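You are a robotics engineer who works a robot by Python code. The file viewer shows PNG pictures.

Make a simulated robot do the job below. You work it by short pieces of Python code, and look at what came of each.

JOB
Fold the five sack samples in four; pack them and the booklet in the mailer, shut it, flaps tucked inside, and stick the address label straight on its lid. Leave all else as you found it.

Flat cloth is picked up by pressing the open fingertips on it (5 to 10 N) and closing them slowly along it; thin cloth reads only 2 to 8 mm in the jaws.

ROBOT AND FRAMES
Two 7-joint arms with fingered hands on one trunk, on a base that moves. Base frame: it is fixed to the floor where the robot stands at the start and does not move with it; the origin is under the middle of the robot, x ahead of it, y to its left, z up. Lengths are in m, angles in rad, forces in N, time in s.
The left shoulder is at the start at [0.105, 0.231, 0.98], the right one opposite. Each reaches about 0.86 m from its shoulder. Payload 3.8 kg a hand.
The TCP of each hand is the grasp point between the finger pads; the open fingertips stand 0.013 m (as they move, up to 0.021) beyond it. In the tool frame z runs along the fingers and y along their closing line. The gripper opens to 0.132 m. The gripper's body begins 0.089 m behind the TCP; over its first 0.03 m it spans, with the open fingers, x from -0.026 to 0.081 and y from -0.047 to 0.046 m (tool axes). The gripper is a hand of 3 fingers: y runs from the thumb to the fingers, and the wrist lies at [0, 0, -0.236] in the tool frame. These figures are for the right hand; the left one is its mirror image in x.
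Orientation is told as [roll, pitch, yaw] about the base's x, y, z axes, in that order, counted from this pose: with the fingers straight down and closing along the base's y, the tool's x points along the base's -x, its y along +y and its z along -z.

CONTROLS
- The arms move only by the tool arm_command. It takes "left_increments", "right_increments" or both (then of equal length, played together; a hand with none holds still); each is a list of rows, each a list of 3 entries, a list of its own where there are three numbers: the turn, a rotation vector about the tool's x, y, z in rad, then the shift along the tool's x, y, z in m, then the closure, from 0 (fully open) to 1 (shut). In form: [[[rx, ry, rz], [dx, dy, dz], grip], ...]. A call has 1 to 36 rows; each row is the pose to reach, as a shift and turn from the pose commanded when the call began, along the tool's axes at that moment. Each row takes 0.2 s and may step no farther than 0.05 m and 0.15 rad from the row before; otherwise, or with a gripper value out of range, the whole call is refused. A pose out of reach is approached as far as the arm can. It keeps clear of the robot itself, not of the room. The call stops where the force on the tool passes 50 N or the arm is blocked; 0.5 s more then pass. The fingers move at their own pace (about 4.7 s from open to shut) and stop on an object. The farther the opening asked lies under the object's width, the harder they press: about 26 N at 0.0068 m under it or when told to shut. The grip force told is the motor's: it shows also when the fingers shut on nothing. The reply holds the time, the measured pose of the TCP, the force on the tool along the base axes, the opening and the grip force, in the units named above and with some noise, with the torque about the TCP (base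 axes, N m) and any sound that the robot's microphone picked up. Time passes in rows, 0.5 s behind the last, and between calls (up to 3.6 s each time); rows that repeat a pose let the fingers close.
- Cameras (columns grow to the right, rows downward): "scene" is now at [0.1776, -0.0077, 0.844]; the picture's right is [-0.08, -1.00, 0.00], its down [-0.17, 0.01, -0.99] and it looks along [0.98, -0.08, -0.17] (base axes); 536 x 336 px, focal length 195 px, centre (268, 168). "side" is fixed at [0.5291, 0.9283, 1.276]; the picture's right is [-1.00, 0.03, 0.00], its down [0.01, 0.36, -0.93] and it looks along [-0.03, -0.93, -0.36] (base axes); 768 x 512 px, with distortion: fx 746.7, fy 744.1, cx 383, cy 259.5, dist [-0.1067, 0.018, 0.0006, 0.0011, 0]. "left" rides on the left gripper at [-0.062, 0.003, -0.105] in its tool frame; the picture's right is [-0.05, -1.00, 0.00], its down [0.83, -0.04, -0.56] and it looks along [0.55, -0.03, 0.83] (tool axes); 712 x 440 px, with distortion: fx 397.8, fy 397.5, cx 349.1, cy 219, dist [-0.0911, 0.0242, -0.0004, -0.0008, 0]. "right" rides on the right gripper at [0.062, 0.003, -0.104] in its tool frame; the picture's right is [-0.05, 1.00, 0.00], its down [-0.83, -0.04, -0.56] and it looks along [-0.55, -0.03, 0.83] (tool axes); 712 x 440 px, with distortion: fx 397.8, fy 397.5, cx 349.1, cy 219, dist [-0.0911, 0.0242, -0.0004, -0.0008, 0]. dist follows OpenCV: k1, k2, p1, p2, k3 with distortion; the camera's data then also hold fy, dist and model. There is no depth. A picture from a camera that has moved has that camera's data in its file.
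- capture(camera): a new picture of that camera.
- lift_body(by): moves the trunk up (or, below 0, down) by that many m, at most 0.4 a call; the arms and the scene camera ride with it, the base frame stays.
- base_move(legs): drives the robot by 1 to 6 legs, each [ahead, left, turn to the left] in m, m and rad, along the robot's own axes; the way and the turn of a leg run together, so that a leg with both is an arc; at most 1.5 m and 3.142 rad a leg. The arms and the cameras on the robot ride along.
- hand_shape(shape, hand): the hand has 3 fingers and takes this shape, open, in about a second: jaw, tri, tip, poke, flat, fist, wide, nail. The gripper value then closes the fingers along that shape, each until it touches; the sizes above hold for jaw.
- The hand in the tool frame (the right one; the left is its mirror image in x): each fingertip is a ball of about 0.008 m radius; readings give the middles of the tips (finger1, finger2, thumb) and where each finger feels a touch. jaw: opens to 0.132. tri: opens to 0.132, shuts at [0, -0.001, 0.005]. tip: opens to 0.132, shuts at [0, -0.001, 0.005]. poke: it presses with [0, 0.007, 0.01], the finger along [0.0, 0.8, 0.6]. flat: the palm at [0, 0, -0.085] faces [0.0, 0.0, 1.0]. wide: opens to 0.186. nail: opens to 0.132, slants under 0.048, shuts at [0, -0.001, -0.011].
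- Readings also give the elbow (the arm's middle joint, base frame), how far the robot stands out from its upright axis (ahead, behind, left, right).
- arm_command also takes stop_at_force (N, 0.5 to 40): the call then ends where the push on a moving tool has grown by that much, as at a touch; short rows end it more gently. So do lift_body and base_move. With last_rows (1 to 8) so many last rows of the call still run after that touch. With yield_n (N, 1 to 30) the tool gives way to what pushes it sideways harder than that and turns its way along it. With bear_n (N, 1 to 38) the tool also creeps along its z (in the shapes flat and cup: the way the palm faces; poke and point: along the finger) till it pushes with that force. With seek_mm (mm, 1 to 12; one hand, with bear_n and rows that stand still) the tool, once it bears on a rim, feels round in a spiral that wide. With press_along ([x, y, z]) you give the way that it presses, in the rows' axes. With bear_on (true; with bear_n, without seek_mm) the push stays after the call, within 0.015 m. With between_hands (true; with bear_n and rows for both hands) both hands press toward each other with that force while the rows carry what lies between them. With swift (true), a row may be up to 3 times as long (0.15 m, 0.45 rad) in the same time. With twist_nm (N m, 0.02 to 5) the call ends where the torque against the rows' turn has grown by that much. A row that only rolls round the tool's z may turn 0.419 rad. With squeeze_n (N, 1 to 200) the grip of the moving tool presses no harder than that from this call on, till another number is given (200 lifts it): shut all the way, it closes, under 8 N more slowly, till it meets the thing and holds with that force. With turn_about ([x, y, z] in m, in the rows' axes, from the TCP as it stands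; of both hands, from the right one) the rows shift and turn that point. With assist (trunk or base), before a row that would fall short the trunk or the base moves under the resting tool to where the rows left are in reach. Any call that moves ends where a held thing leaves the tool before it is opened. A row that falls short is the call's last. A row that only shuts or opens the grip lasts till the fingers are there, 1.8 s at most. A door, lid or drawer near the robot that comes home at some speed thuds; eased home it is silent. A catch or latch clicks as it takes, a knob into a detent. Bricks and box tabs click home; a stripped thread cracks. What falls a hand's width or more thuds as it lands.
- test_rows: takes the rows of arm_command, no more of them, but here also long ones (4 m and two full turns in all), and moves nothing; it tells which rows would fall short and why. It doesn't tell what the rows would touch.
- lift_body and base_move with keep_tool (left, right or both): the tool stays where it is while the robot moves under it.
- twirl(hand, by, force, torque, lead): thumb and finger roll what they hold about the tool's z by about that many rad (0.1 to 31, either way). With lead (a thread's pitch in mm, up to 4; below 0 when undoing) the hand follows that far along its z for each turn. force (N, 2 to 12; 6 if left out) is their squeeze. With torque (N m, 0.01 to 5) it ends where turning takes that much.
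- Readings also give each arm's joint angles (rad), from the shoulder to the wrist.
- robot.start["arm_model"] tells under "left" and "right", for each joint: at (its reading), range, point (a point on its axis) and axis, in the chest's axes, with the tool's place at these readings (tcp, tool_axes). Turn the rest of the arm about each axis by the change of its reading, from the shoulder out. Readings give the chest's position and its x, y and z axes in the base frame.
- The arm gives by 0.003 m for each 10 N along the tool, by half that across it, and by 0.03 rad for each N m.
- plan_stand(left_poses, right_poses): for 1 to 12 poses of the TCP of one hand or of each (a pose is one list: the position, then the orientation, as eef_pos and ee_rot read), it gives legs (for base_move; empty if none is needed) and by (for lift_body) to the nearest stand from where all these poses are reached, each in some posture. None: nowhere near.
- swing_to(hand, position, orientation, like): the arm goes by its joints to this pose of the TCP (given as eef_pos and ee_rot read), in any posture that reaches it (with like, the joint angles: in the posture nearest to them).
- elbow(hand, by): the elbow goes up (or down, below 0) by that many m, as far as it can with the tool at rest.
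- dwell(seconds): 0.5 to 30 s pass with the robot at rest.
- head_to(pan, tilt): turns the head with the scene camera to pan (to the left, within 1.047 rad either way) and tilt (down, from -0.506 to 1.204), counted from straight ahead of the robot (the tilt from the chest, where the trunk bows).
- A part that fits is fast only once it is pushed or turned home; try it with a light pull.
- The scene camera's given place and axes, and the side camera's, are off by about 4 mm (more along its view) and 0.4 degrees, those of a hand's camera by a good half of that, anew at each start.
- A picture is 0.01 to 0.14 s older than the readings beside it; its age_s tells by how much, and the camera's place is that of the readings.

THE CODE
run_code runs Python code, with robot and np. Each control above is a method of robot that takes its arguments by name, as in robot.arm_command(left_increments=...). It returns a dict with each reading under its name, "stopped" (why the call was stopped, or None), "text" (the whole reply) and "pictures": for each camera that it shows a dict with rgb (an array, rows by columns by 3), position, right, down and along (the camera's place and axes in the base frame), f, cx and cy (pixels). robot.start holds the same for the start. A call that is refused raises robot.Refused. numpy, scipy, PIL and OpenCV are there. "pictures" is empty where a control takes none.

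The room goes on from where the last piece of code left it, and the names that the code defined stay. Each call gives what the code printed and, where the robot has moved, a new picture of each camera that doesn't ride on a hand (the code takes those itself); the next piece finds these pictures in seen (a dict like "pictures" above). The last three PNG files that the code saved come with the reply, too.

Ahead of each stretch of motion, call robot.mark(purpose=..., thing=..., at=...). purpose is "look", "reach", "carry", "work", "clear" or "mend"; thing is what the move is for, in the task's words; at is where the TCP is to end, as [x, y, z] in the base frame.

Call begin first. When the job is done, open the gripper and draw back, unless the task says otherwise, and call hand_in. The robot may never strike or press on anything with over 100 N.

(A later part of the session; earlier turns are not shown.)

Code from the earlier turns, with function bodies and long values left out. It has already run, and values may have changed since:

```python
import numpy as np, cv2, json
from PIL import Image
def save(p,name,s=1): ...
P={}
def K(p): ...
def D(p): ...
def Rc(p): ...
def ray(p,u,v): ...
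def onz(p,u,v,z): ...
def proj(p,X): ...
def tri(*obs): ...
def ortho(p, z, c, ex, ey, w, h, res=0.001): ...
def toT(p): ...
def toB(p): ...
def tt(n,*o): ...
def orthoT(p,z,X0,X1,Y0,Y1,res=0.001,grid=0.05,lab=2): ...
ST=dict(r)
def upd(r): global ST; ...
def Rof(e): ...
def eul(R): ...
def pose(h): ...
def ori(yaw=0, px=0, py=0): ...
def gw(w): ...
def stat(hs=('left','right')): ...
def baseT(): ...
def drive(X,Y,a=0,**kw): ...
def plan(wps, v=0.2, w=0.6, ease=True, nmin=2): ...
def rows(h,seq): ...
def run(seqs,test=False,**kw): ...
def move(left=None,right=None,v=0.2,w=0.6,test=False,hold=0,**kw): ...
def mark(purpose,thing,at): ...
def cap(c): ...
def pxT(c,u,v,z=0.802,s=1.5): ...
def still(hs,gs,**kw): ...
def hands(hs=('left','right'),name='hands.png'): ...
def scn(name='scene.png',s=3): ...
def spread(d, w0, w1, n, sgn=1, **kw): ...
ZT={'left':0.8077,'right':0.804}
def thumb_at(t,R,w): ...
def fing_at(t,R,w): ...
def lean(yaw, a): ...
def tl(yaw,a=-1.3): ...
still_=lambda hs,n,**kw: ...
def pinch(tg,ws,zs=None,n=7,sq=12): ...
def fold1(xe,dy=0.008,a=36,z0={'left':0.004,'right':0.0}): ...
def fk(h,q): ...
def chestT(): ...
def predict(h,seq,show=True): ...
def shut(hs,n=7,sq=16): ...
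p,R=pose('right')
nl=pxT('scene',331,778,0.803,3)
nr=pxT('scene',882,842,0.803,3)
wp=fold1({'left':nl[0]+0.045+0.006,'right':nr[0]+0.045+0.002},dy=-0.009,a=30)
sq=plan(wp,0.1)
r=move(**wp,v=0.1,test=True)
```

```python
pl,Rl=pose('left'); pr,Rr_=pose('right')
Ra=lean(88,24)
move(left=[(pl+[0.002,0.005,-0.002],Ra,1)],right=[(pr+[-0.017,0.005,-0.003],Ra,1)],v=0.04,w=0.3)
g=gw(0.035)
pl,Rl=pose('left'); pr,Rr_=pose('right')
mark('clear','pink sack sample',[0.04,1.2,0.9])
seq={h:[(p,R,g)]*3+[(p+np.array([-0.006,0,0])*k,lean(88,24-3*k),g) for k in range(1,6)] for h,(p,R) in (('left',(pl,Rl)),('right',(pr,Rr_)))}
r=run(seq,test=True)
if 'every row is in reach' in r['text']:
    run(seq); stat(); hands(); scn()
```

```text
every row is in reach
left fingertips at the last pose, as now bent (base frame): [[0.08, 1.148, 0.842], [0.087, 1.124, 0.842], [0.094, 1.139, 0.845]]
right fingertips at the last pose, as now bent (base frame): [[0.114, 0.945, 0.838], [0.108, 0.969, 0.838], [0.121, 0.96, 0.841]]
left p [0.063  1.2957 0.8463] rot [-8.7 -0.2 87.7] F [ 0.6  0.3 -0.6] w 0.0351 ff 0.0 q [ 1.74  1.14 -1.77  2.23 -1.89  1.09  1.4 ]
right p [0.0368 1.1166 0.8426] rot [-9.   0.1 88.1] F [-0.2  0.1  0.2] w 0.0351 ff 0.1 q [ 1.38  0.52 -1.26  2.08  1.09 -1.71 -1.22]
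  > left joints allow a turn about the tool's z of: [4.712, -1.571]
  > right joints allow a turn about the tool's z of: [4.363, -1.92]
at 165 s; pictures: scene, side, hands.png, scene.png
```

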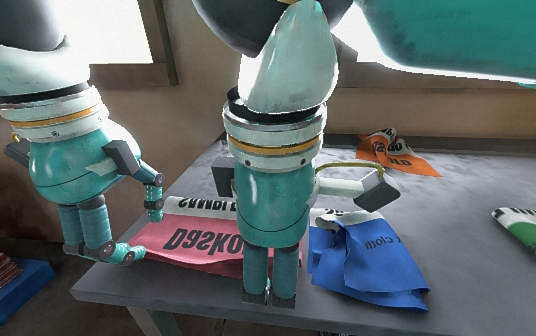

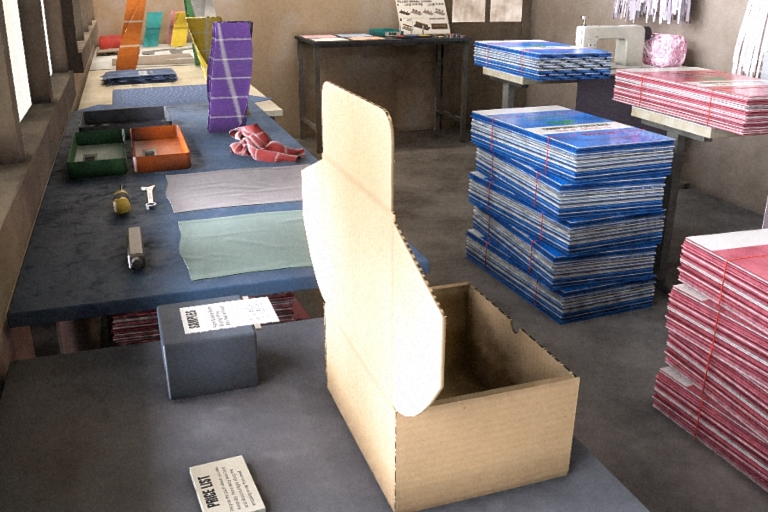

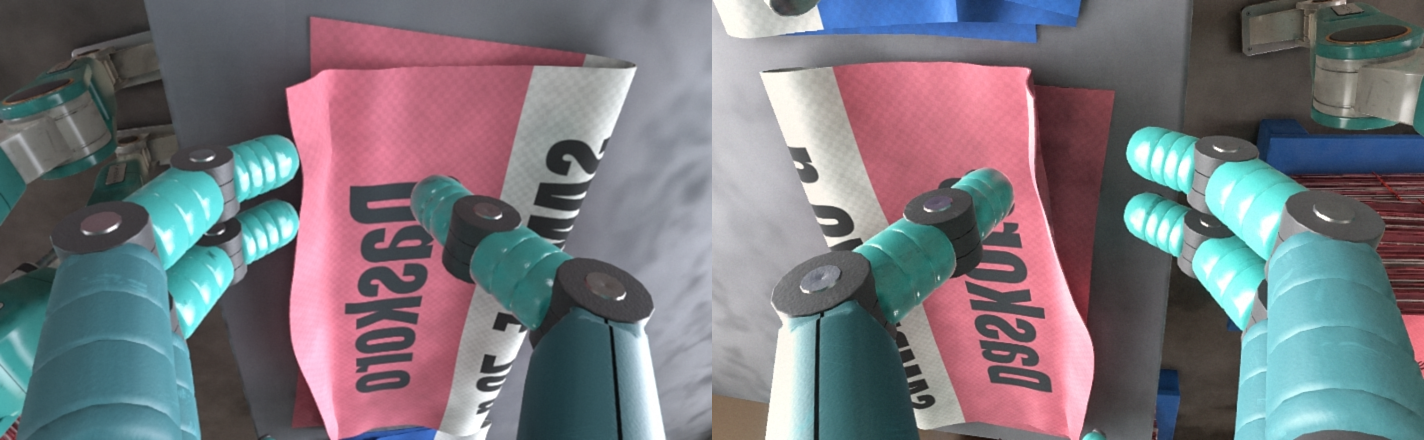

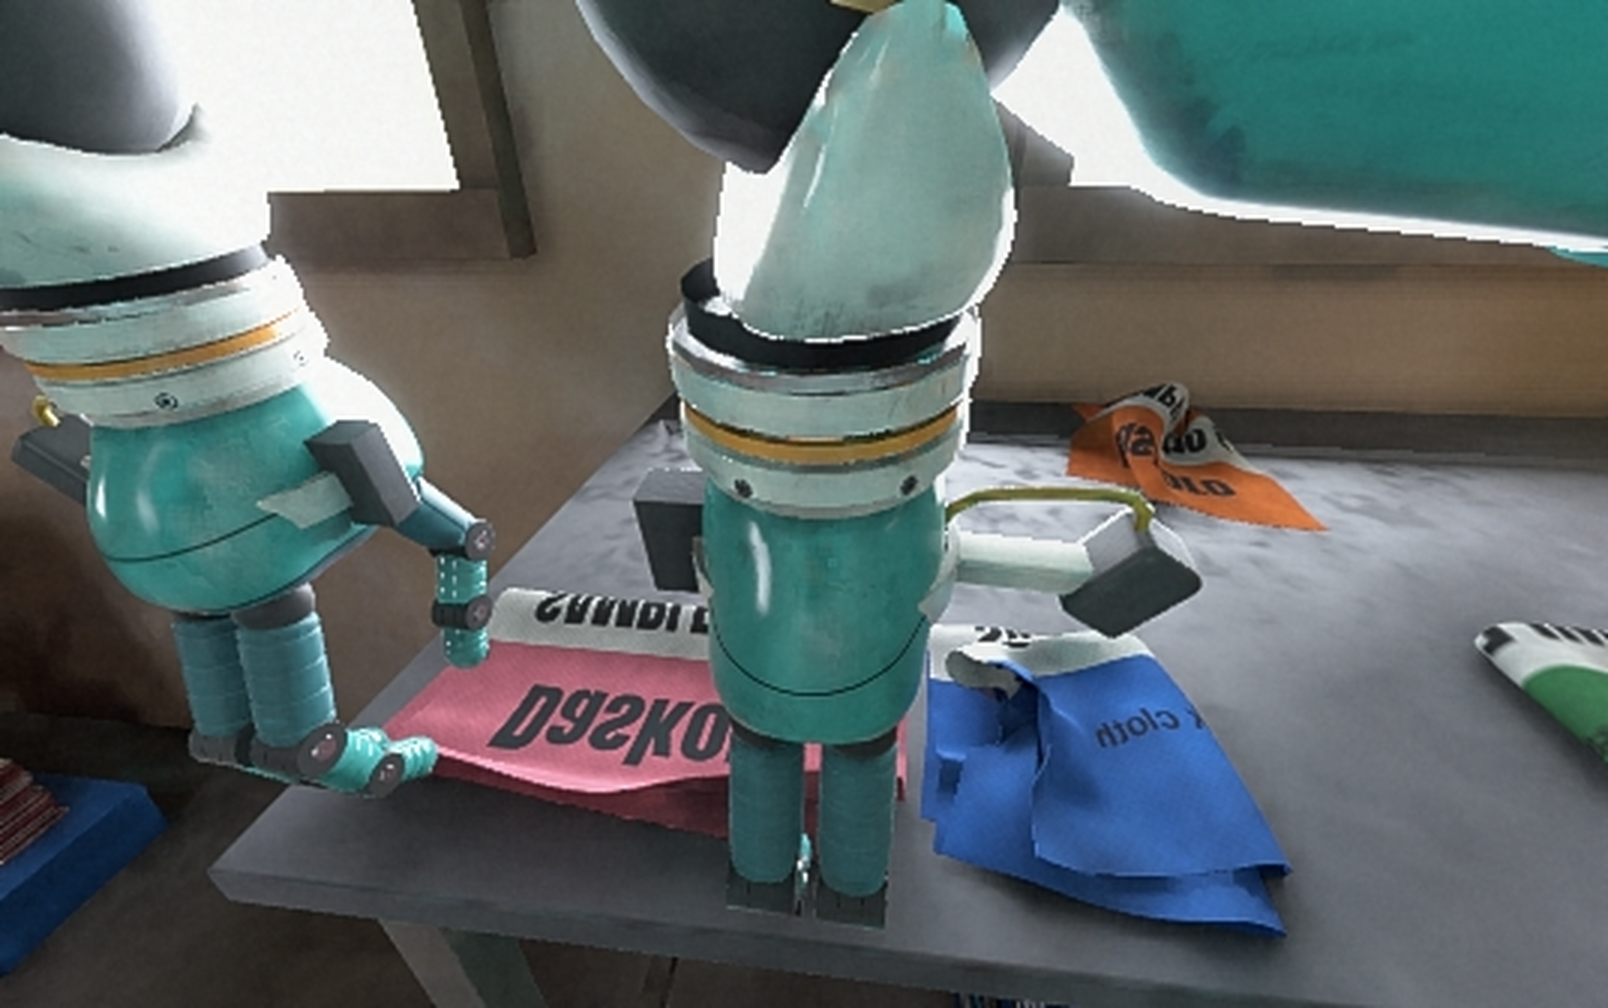

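```python
w=0.035; g=gw(w)
mark('work','pink sack sample, smooth the top edge',[0.0,1.12,0.83])
Rt=lean(88,-15)
Rw=[(thumb_at([0.064,1.119,0.828],lean(88,-3),w),lean(88,-3),g),(thumb_at([0.056,1.122,0.8185],Rt,w),Rt,g),(thumb_at([0.033,1.122,0.817],Rt,w),Rt,g)]
Lw=[([0.062,1.30,0.865],lean(88,5),g),([0.09,1.34,0.905],lean(88,0),g),([0.13,1.40,0.93],lean(88,0),g)]
r=move(right=Rw,left=Lw,v=0.1,test=True)
if 'every row is in reach' in r['text']:
    move(right=Rw,left=Lw,v=0.1)
    stat(); hands(); scn()
```

```text
every row is in reach
left fingertips at the last pose, as now bent (base frame): [[0.095, 1.262, 0.925], [0.1, 1.238, 0.924], [0.148, 1.264, 0.926]]
right fingertips at the last pose, as now bent (base frame): [[0.065, 0.938, 0.83], [0.058, 0.961, 0.829], [0.11, 0.962, 0.817]]
left p [0.1298 1.4001 0.9298] rot [-0.1  0.  88. ] F [ 0.1 -0.3 -0.4] w 0.0351 ff 0.1 q [ 1.86  1.31 -1.72  1.85 -1.38  1.24  0.72]
right p [0.0091 1.1229 0.8276] rot [14.9  0.2 88. ] F [ 0.2 -0.1  0.1] w 0.0351 ff 0.0 q [ 1.3   0.5  -1.16  1.84  1.43 -1.65 -1.45]
  > left joints allow a turn about the tool's z of: [3.665, -2.269]
  > right joints allow a turn about the tool's z of: [4.538, -1.571]
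at 167 s; pictures: scene, side, hands.png, scene.png
```

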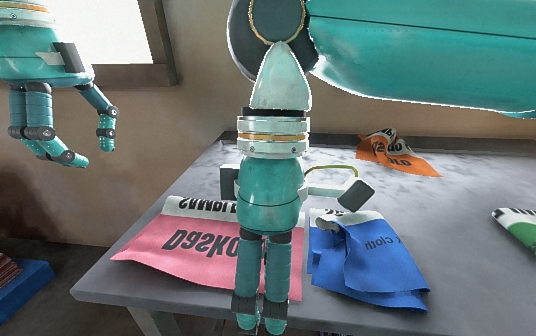

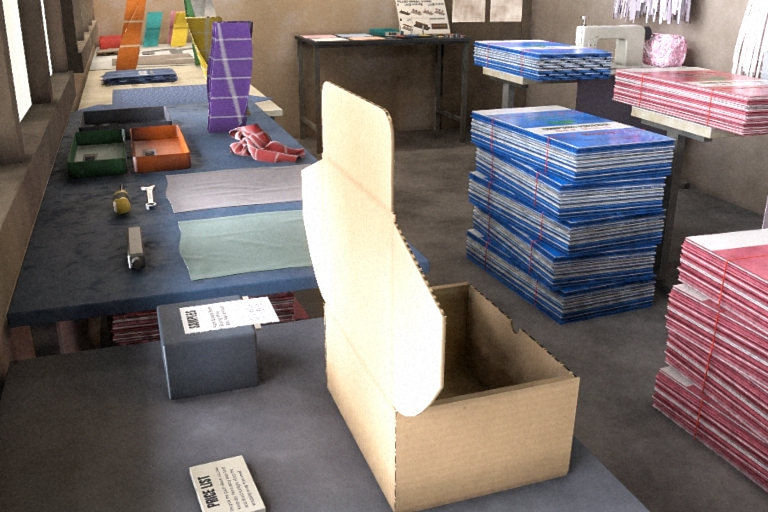

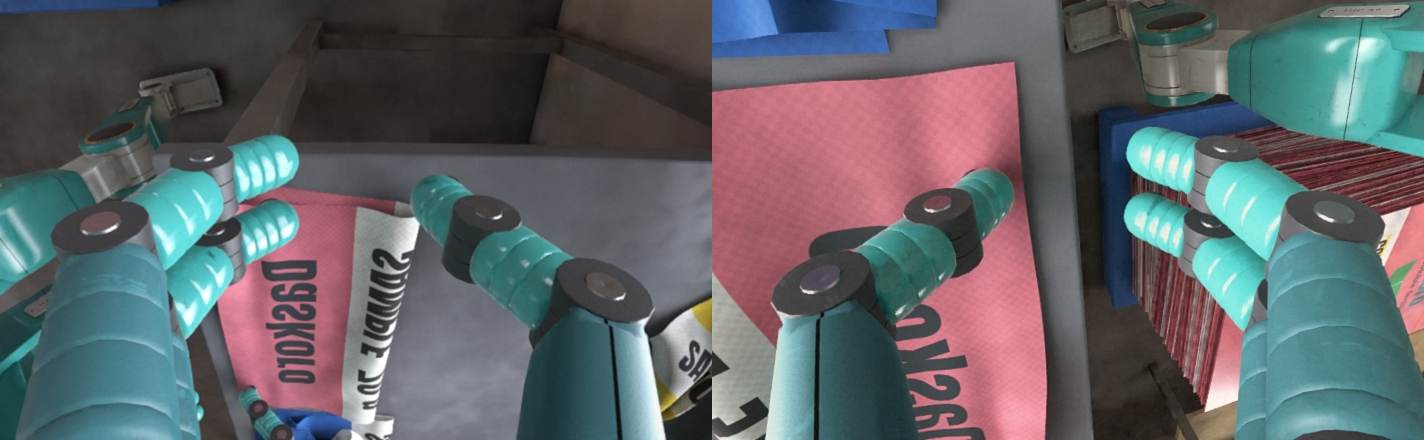

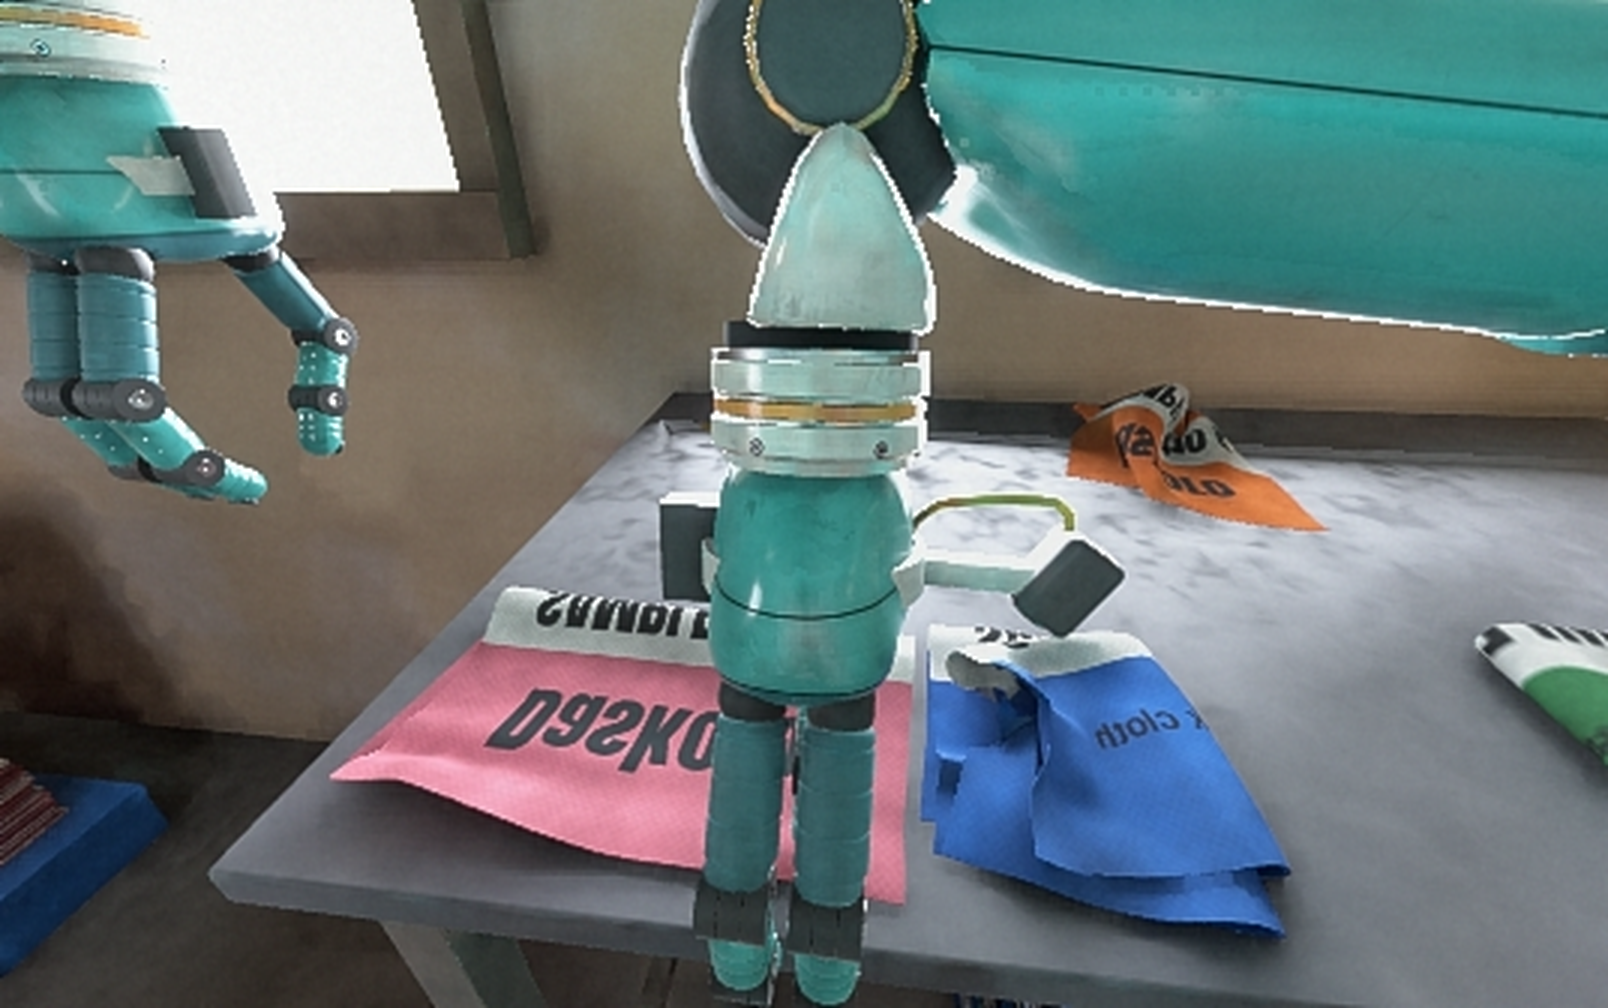

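```python
w=0.036; g=gw(w)
mark('reach','pink sack sample, left end',[0.11,1.305,0.82])
Rw=[([0.012,1.125,0.855],lean(85,-10),g),([0.07,1.22,0.885],lean(35,-3),g),([0.108,1.298,0.862],tl(0),g),([0.110,1.304,0.836],tl(-4),g)]
Lw=[([0.16,1.42,0.95],lean(88,5),g),([0.24,1.46,0.98],lean(85,15),g),([0.31,1.475,1.0],lean(80,25),g),([0.32,1.475,1.0],lean(80,25),g)]
r=move(right=Rw,left=Lw,v=0.15,test=True)
if 'every row is in reach' in r['text']:
    move(right=Rw,left=Lw,v=0.15)
    stat(); hands(); scn()
```

```text
every row is in reach
left fingertips at the last pose, as now bent (base frame): [[0.26, 1.393, 0.985], [0.263, 1.369, 0.984], [0.308, 1.387, 1.008]]
right fingertips at the last pose, as now bent (base frame): [[0.113, 1.181, 0.832], [0.137, 1.187, 0.831], [0.137, 1.133, 0.831]]
left p [0.32   1.4759 0.9999] rot [-24.7  -0.2  80. ] F [ 0.7  1.  -0.9] w 0.0354 ff 0.1 q [ 1.8   1.2  -1.58  1.26 -1.37  1.03  0.16]
right p [0.1102 1.3043 0.8359] rot [ 1.2 -0.1 -3.9] F [-0.2  0.2 -0.3] w 0.036 ff 0.1 q [ 1.55 -0.04 -1.09  1.    1.13 -1.6  -0.11]
  > left joints allow a turn about the tool's z of: [3.142, -3.142]
  > right joints allow a turn about the tool's z of: [3.491, -2.793]
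at 171 s; pictures: scene, side, hands.png, scene.png
```

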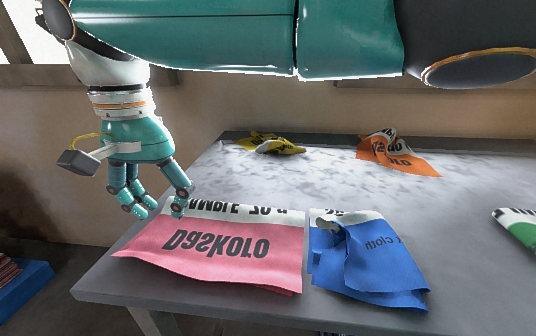

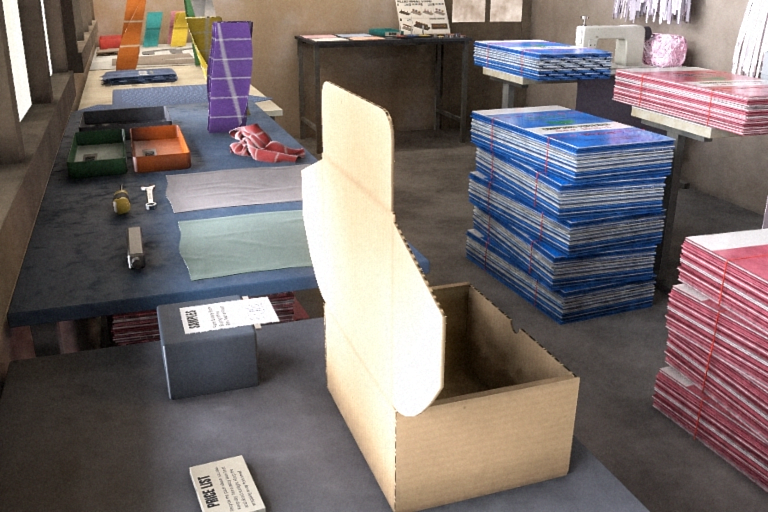

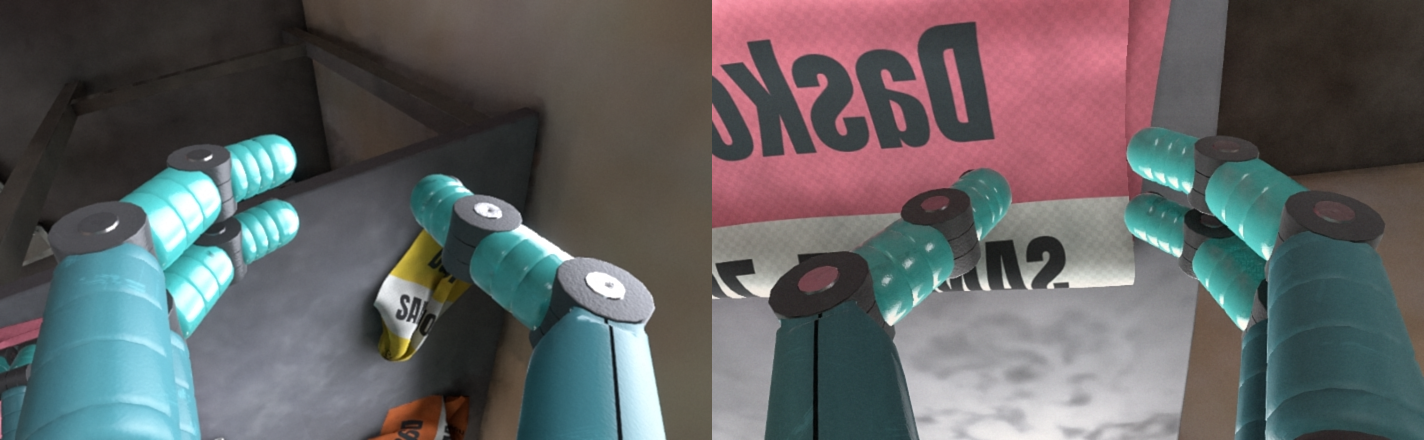

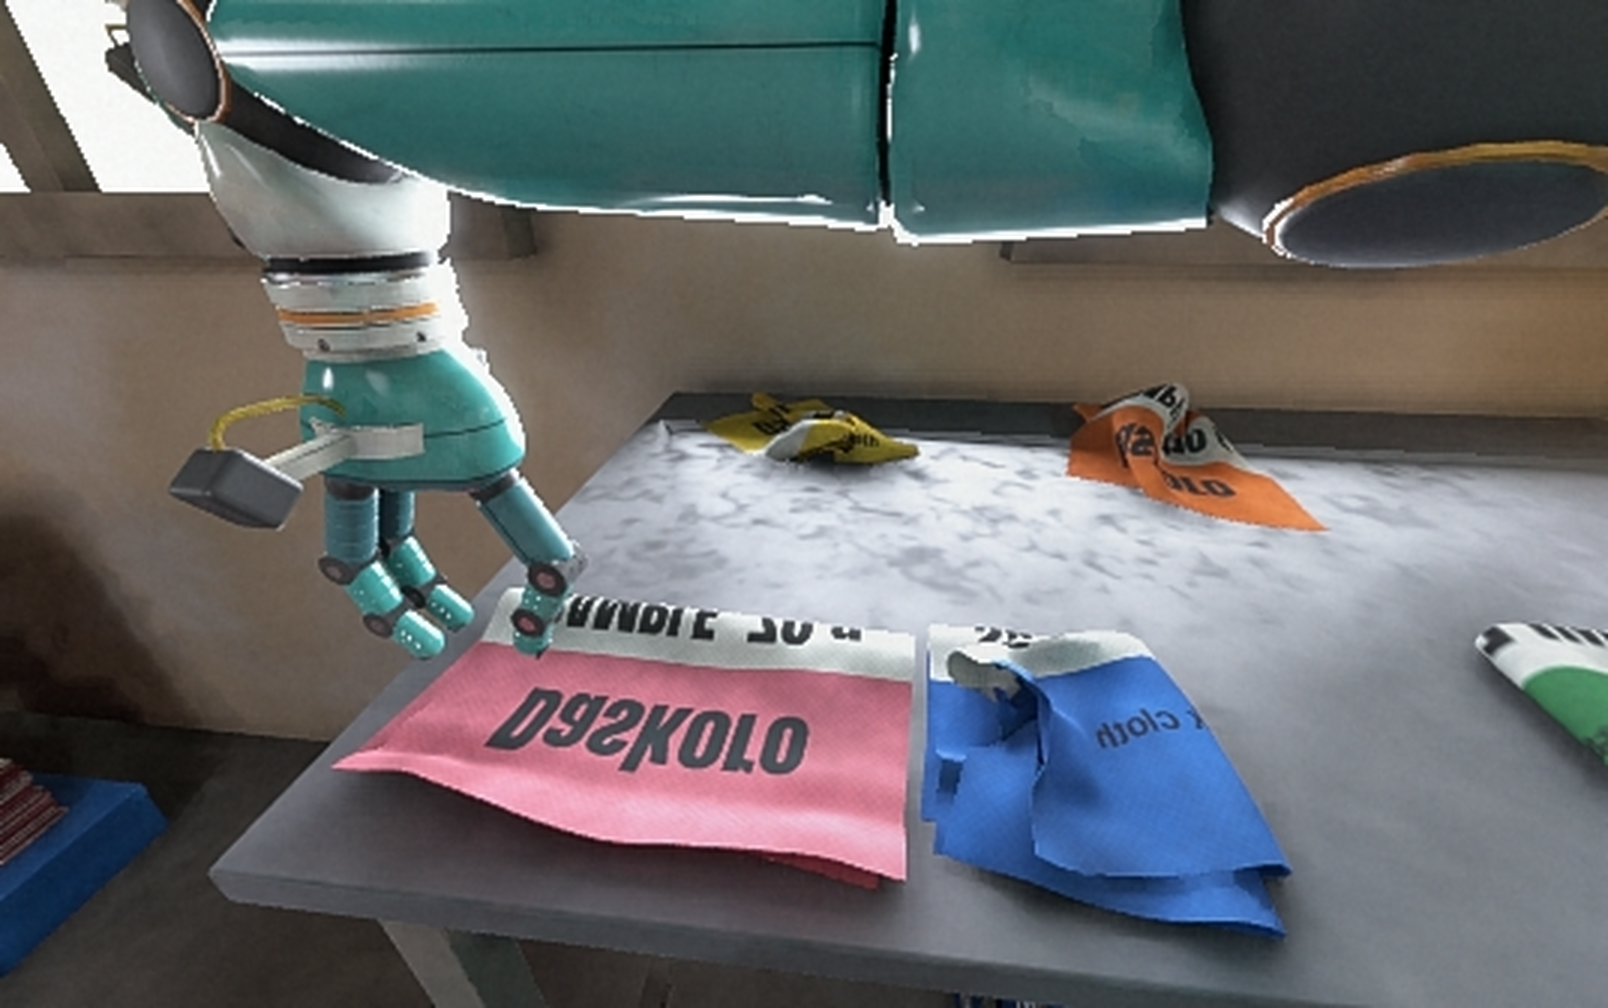

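```python
def pinch(tg,ws,zs=None,n=7,sq=16):
    move(**{h:[([t[0][0],t[0][1],(zs or ZT)[h]+0.0155],t[1],gw(ws[h]))] for h,t in tg.items()},v=0.05)
    run({h:[(*pose(h),gw(ws[h]))]*3 for h in tg},bear_n=n)
    stat(list(tg))
    run({h:[(*pose(h),1.0)]*3 for h in tg},bear_n=n,squeeze_n=sq)
    stat(list(tg))
    for h in tg: print(ST[h+'_fingertips'])
eb=pxT('right',440,125,0.803,1); eb2=pxT('right',432,180,0.803,1); et=pxT('right',415,125,0.805,1); print(eb,eb2,et)
e=(eb+eb2)/2
tgt=np.array([0.108,e[1]-0.0045-0.0255])
mark('work','pink sack sample, pinch',[0.108,tgt[1],0.82])
pinch({'right':(tgt,tl(-4))},{'right':w},n=10,sq=16)
hands(); scn()
```

```text
[0.1035 1.3397 0.803 ] [0.126  1.3366 0.803 ] [0.1016 1.3302 0.805 ]
right p [0.1079 1.3075 0.8162] rot [ 1.   0.  -4.1] F [ 0.2 -1.4 12.6] w 0.0366 ff 0.0 q [ 1.52 -0.08 -1.1   0.95  1.11 -1.56 -0.13]
  > right joints allow a turn about the tool's z of: [3.316, -2.793]
right p [0.1077 1.3081 0.8144] rot [ 1.2 -0.1 -4. ] F [-0.1 -1.6 11.7] w 0.0063 ff 15.9 q [ 1.52 -0.08 -1.1   0.95  1.1  -1.56 -0.13]
  > right joints allow a turn about the tool's z of: [3.316, -2.793]
[[0.0123, -0.0058, 0.0017], [-0.0118, -0.0039, 0.0034], [0.0, -0.0174, 0.0026]]
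at 176 s; pictures: scene, side, hands.png, scene.png
```

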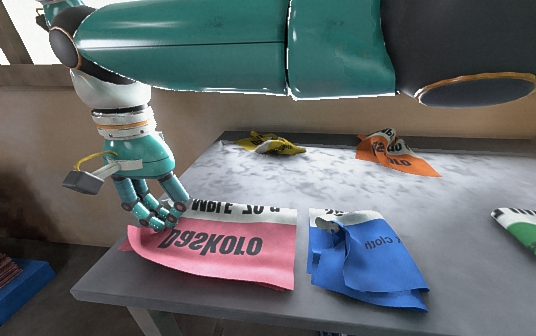

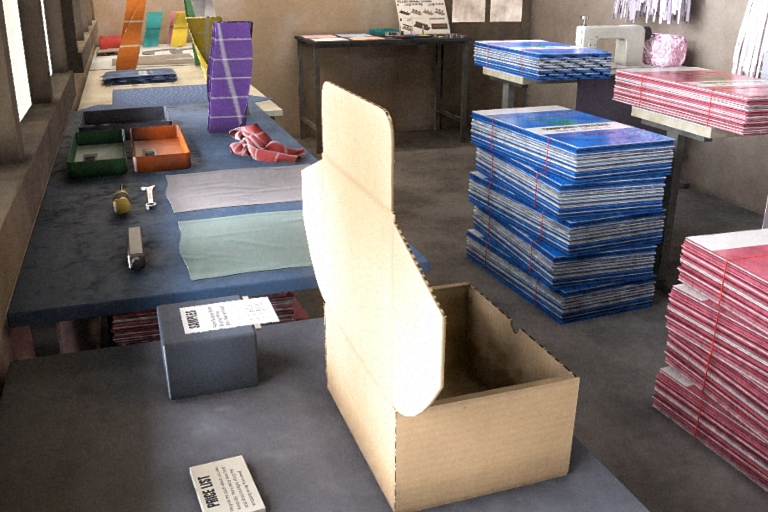

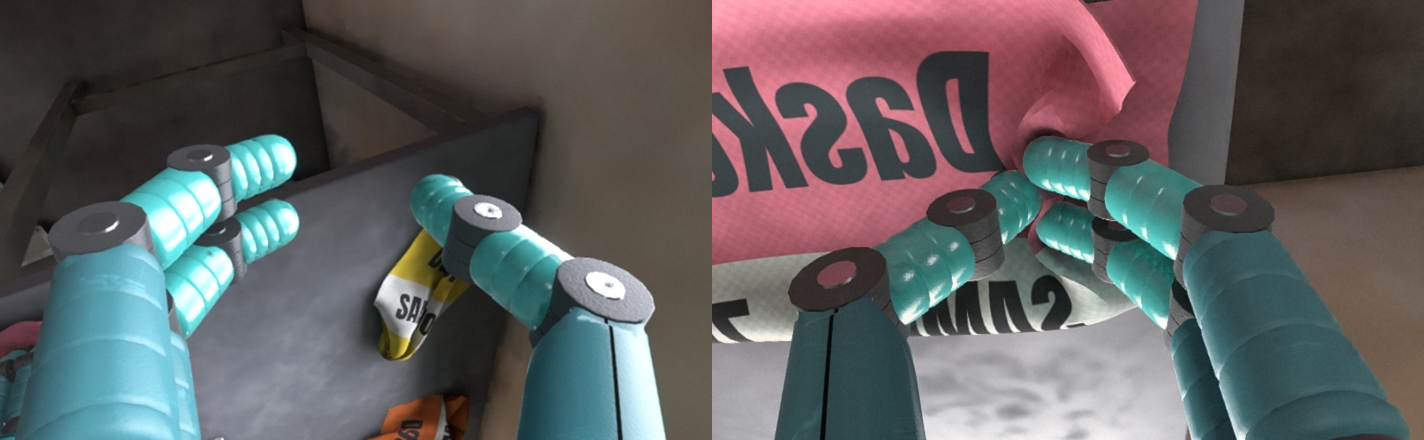

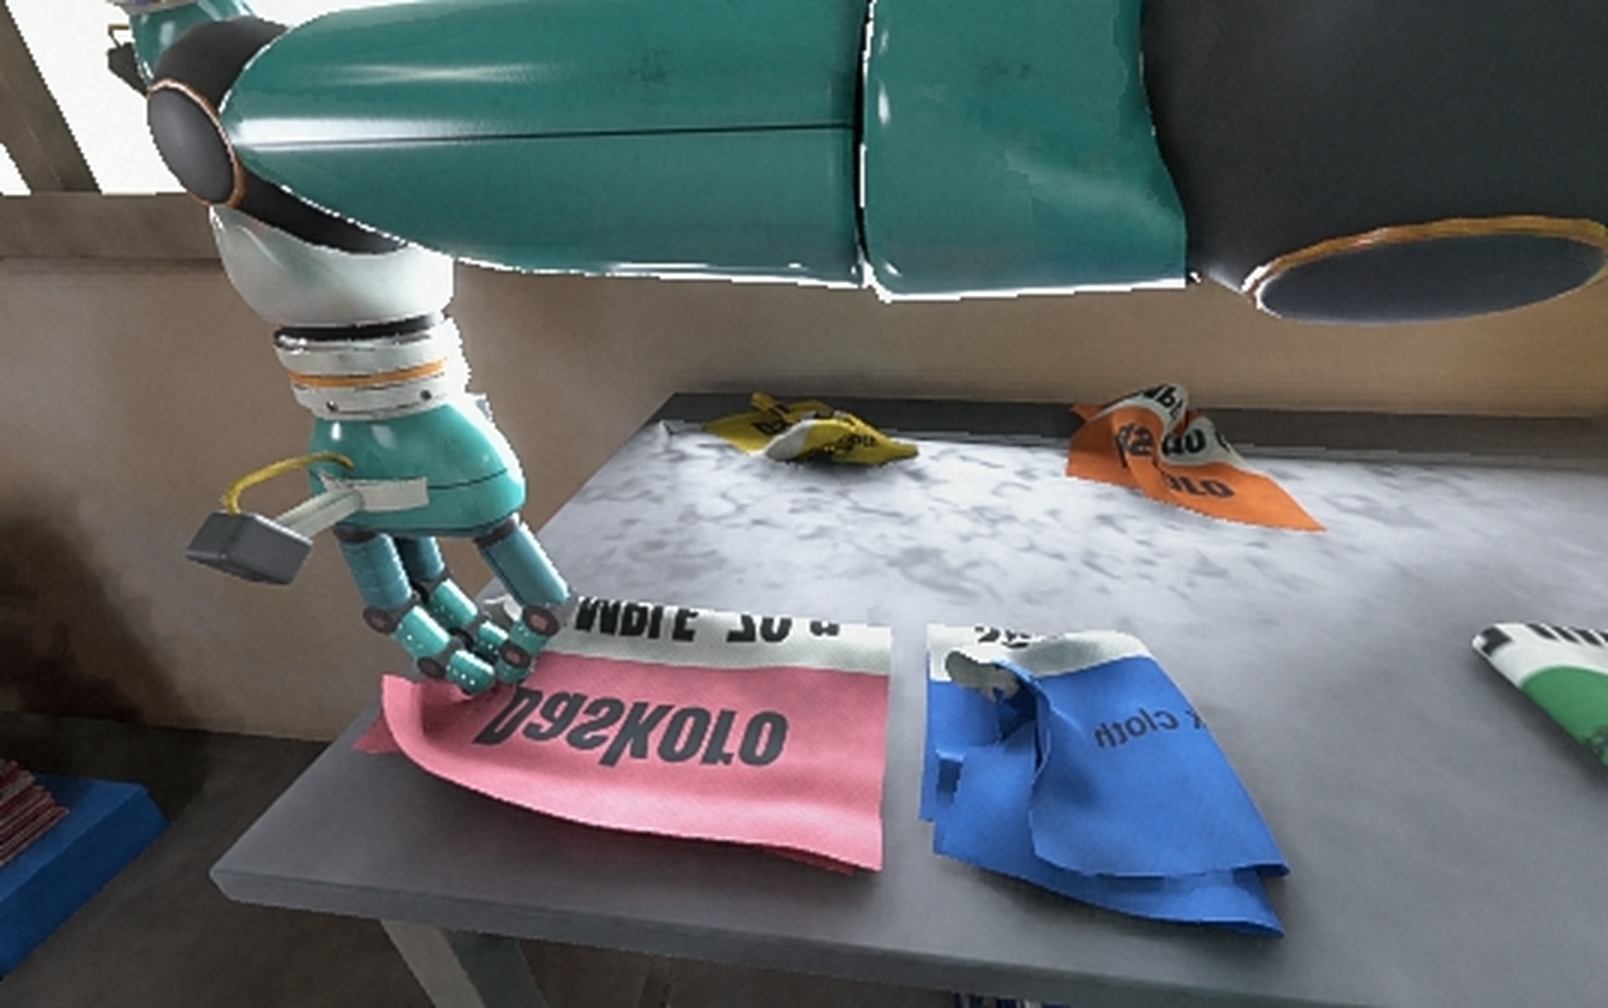

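```python
w=0.04; g=gw(w)
mark('mend','pink sack sample, pinch both layers',[0.108,1.31,0.83])
p,R=pose('right'); R2=tl(-4,-0.5)
run({'right':[(p+[0,0,0.008],R,1),(p+[0,0,0.014],R2,g)]+[(p+np.array([0,0.0005*k,0.016+0.001*k]),R2,g) for k in range(1,6)]})
stat(['right']); hands(['right'])
Image.fromarray(P['right']['rgb']).resize((1424,880),Image.BICUBIC).save('hands.png')
```

```text
right p [0.1073 1.3103 0.8306] rot [ 0.7  0.4 -4.1] F [-0.   0.2  0. ] w 0.0405 ff 0.1 q [ 1.55 -0.08 -1.08  0.95  1.12 -1.59 -0.13]
  > right joints allow a turn about the tool's z of: [3.316, -2.793]
at 177 s; pictures: scene, side, hands.png
```

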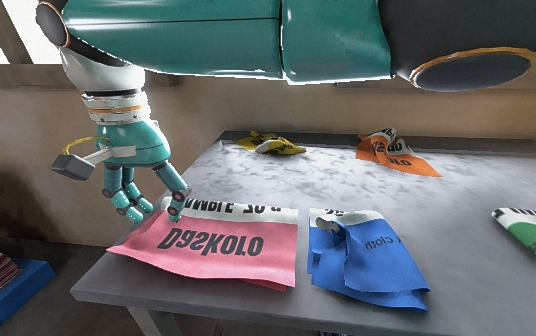

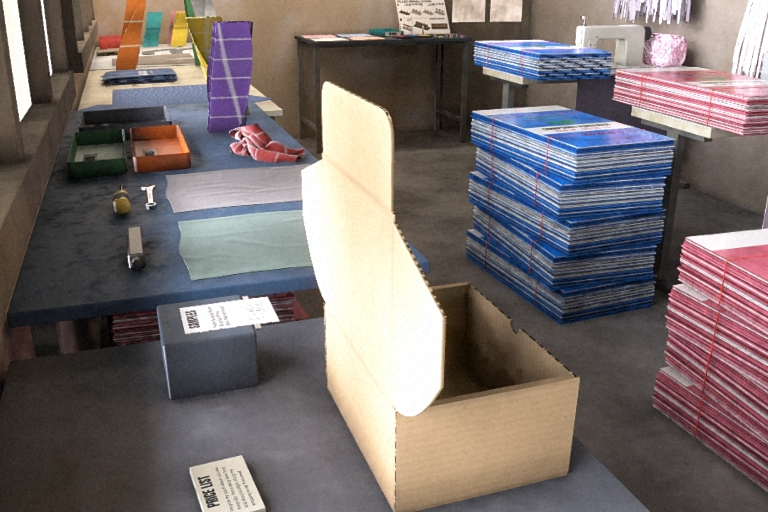

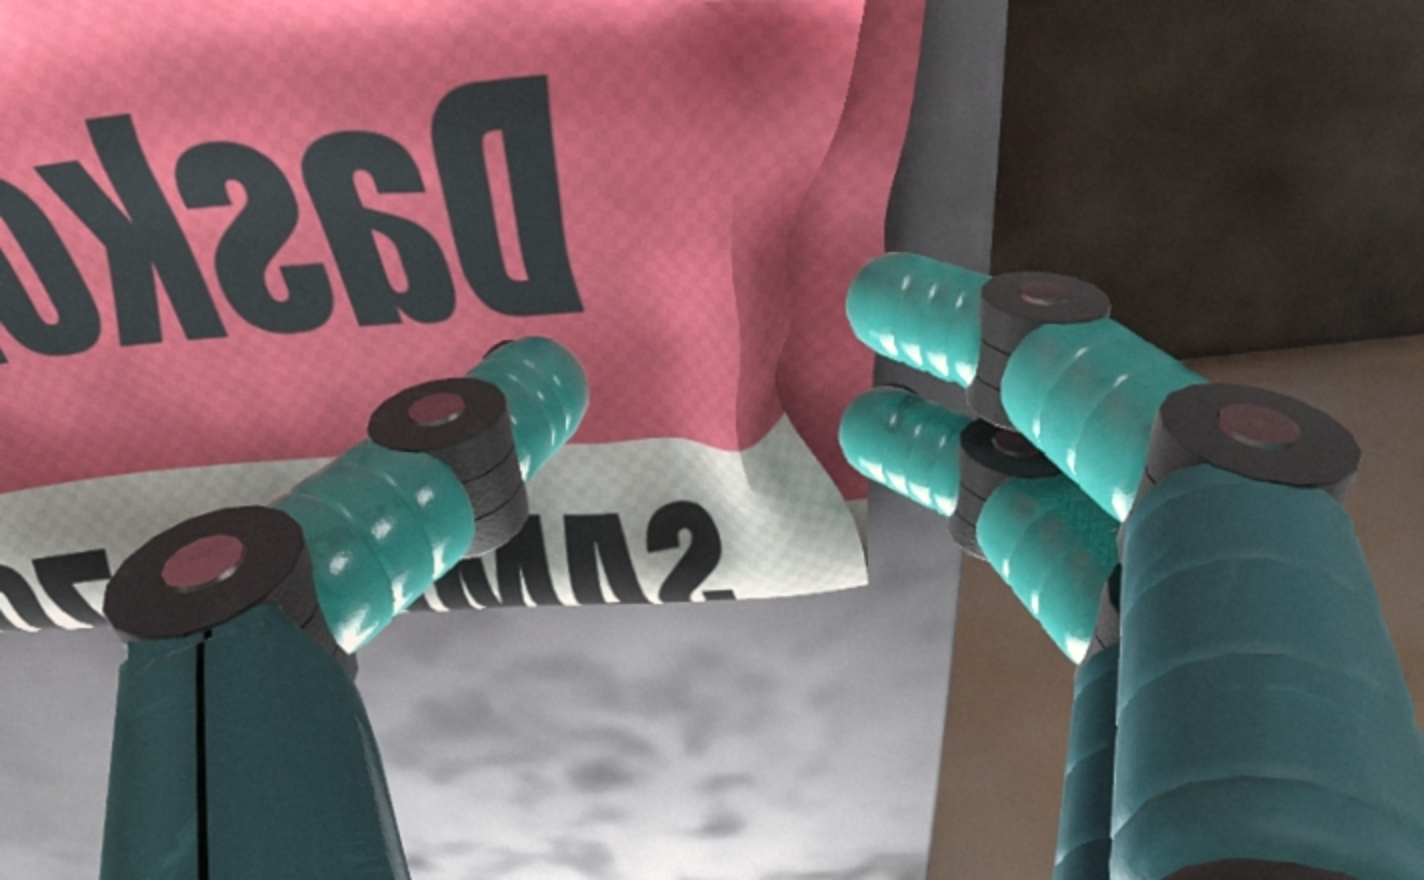

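```python
def pinch(tg,ws,zs=None,n=7,sq=16):
    move(**{h:[([t[0][0],t[0][1],(zs or ZT)[h]+0.0155],t[1],gw(ws[h]))] for h,t in tg.items()},v=0.05)
    run({h:[(*pose(h),gw(ws[h]))]*3 for h in tg},bear_n=n)
    stat(list(tg))
    k=int(max(ws.values())/0.004)
    r=run({h:[(*pose(h),g) for g in list(np.linspace(gw(ws[h]),1,k+1)[1:])+[1,1]] for h in tg},bear_n=n,squeeze_n=sq)
    stat(list(tg))
    for h in tg: print(ST[h+'_fingertips'])
    return r
eb=pxT('right',441,140,0.803,1); eb2=pxT('right',436,200,0.803,1); et=pxT('right',397,140,0.806,1); print(eb,eb2,et)
e=(eb+eb2)/2
tgt=np.array([0.108,e[1]-0.007-0.028])
pinch({'right':(tgt,tl(-4,-0.4))},{'right':w},n=9,sq=16)
hands(); scn()
```

```text
[0.1038 1.3446 0.803 ] [0.1286 1.3426 0.803 ] [0.1006 1.3286 0.806 ]
right p [0.1082 1.309  0.8158] rot [ 0.4 -0.1 -4.1] F [-0.1 -0.7 11.7] w 0.0405 ff 0.1 q [ 1.53 -0.09 -1.1   0.92  1.1  -1.57 -0.14]
  > right joints allow a turn about the tool's z of: [3.316, -2.793]
right p [0.1085 1.3092 0.814 ] rot [ 0.7 -0.2 -4. ] F [ 0.  -0.2  8.9] w 0.0069 ff 16.2 q [ 1.52 -0.09 -1.1   0.92  1.1  -1.56 -0.14]
  > right joints allow a turn about the tool's z of: [3.316, -2.793]
[[0.012, 0.008, 0.0029], [-0.0122, 0.008, 0.0041], [0.0, -0.0064, 0.0012]]
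at 184 s; pictures: scene, side, hands.png, scene.png
```

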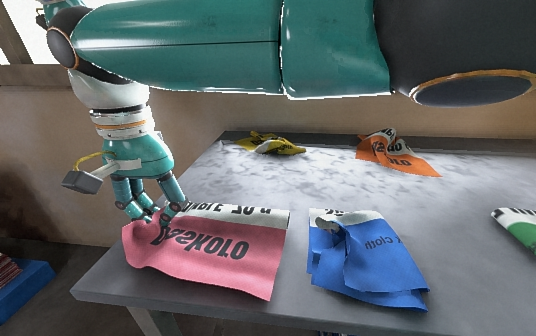

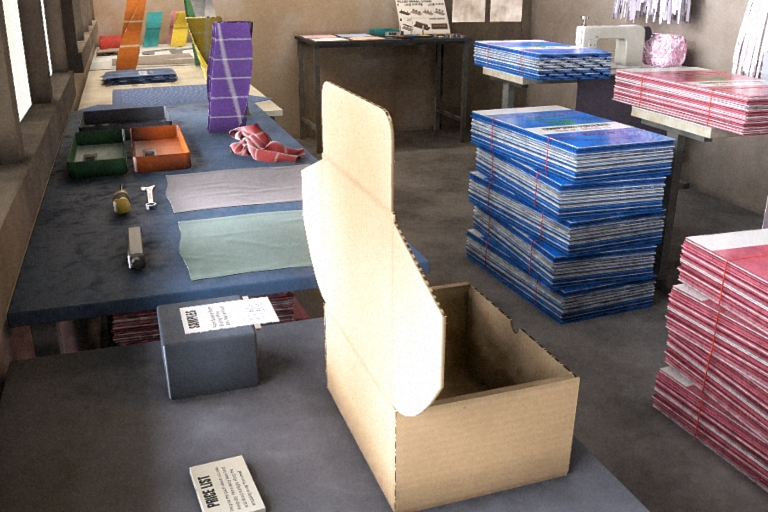

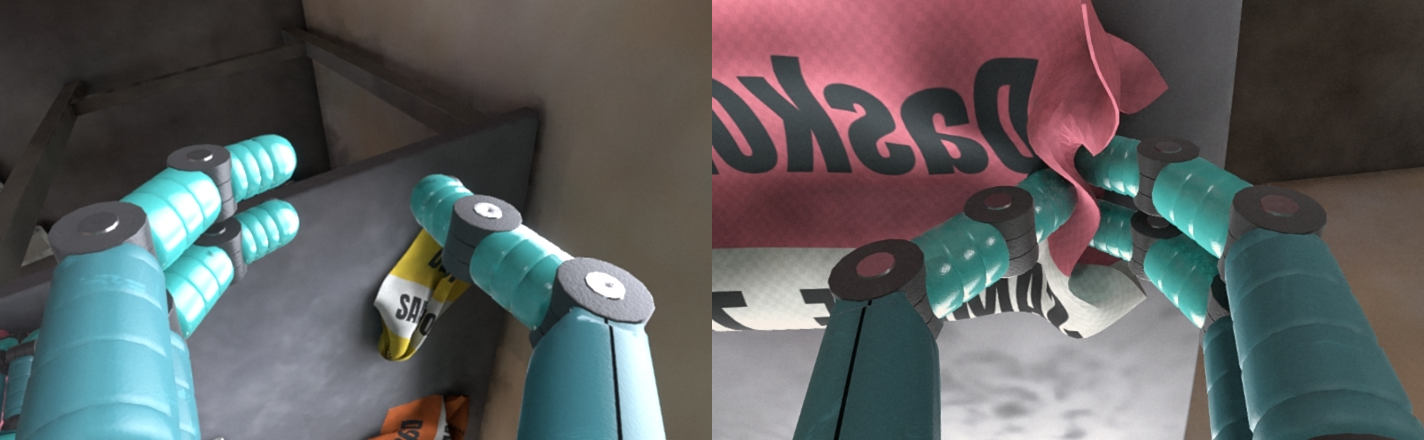

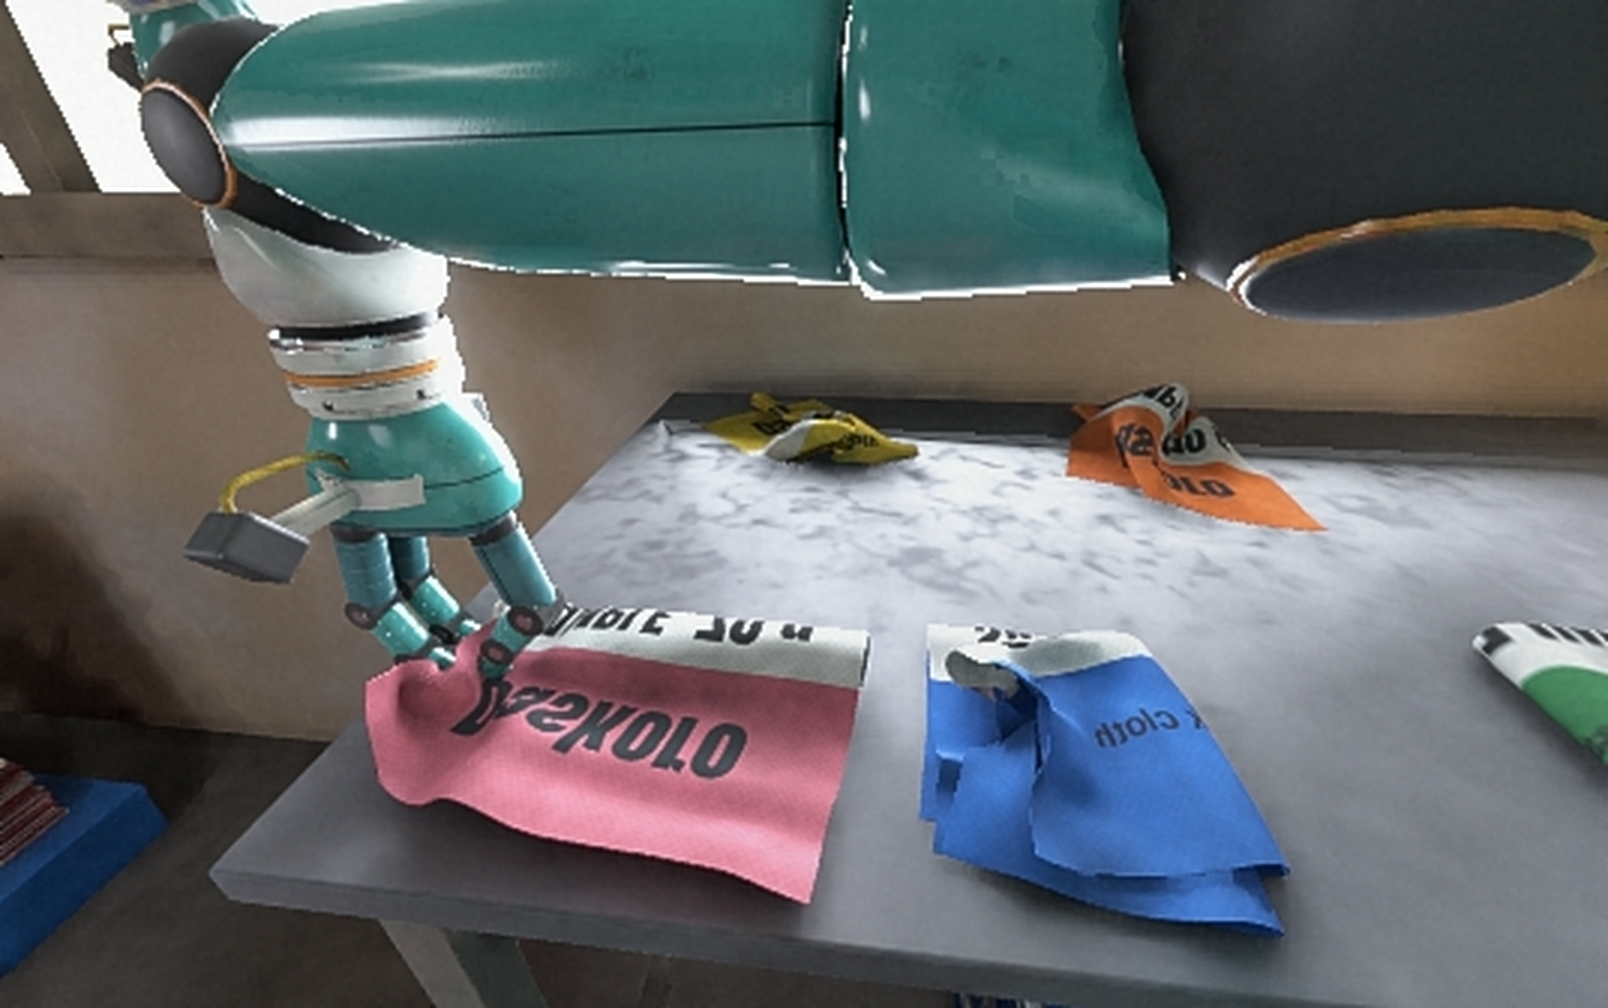

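```python
c1=pxT('scene',808,905,0.804,3); c2=pxT('scene',868,633,0.810,3); print(c1,c2)
def fold2(h,c1,c2,short,a=45,sgn=-1,zoff=0):
    mid=(c1+c2)/2; p,R=pose(h); e=(c2-c1)[:2]; e/=np.linalg.norm(e); n=np.array([-e[1],e[0]])
    if n@(p-mid)[:2]<0: n=-n      # from the resting end toward the hand
    ty=n*(1 if n@R[:2,1]>0 else -1); yaw=np.degrees(np.arctan2(-ty[0],ty[1]))
    y0=np.degrees(np.arctan2(-R[0,1],R[1,1])); 
    if yaw-y0>180: yaw-=360
    if yaw-y0<-180: yaw+=360
    end=mid[:2]+n*short; print('end',end,'yaw',y0,yaw)
    pth=[(0.08,0.848,0.11),(0.36,0.888,0.4),(0.72,0.886,0.75),(1.0,0.853,1)]
    return [(np.r_[p[:2]+f*(end-p[:2]),z+zoff],lean(y0+(yaw-y0)*k,sgn*a*k),1) for f,z,k in pth]
Rw=fold2('right',c1+[0.004,0.005,0],c2+[0.004,0.005,0],0.036)
r=move(right=Rw,v=0.08,test=True)
if 'every row is in reach' in r['text']:
    mark('work','pink sack sample, second fold',Rw[-1][0])
    move(right=Rw,v=0.08)
    stat(['right']); hands(); scn()
```

```text
[0.0109 1.1157 0.804 ] [0.1565 1.0961 0.81  ]
end [0.0925 1.1466] yaw -4.008641821935487 -7.67705037165848
every row is in reach
right fingertips at the last pose, as now bent (base frame): [[0.147, 1.009, 0.853], [0.171, 1.013, 0.852], [0.161, 0.999, 0.844]]
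right p [0.0924 1.1461 0.8495] rot [44.7 -0.1 -7.6] F [ 0.4  1.9 -0.2] w 0.0054 ff 16.3 q [ 0.8   0.7  -0.76  2.07  1.04 -1.08 -0.17]
  > right joints allow a turn about the tool's z of: [3.84, -5.76]
at 188 s; pictures: scene, side, hands.png, scene.png
```

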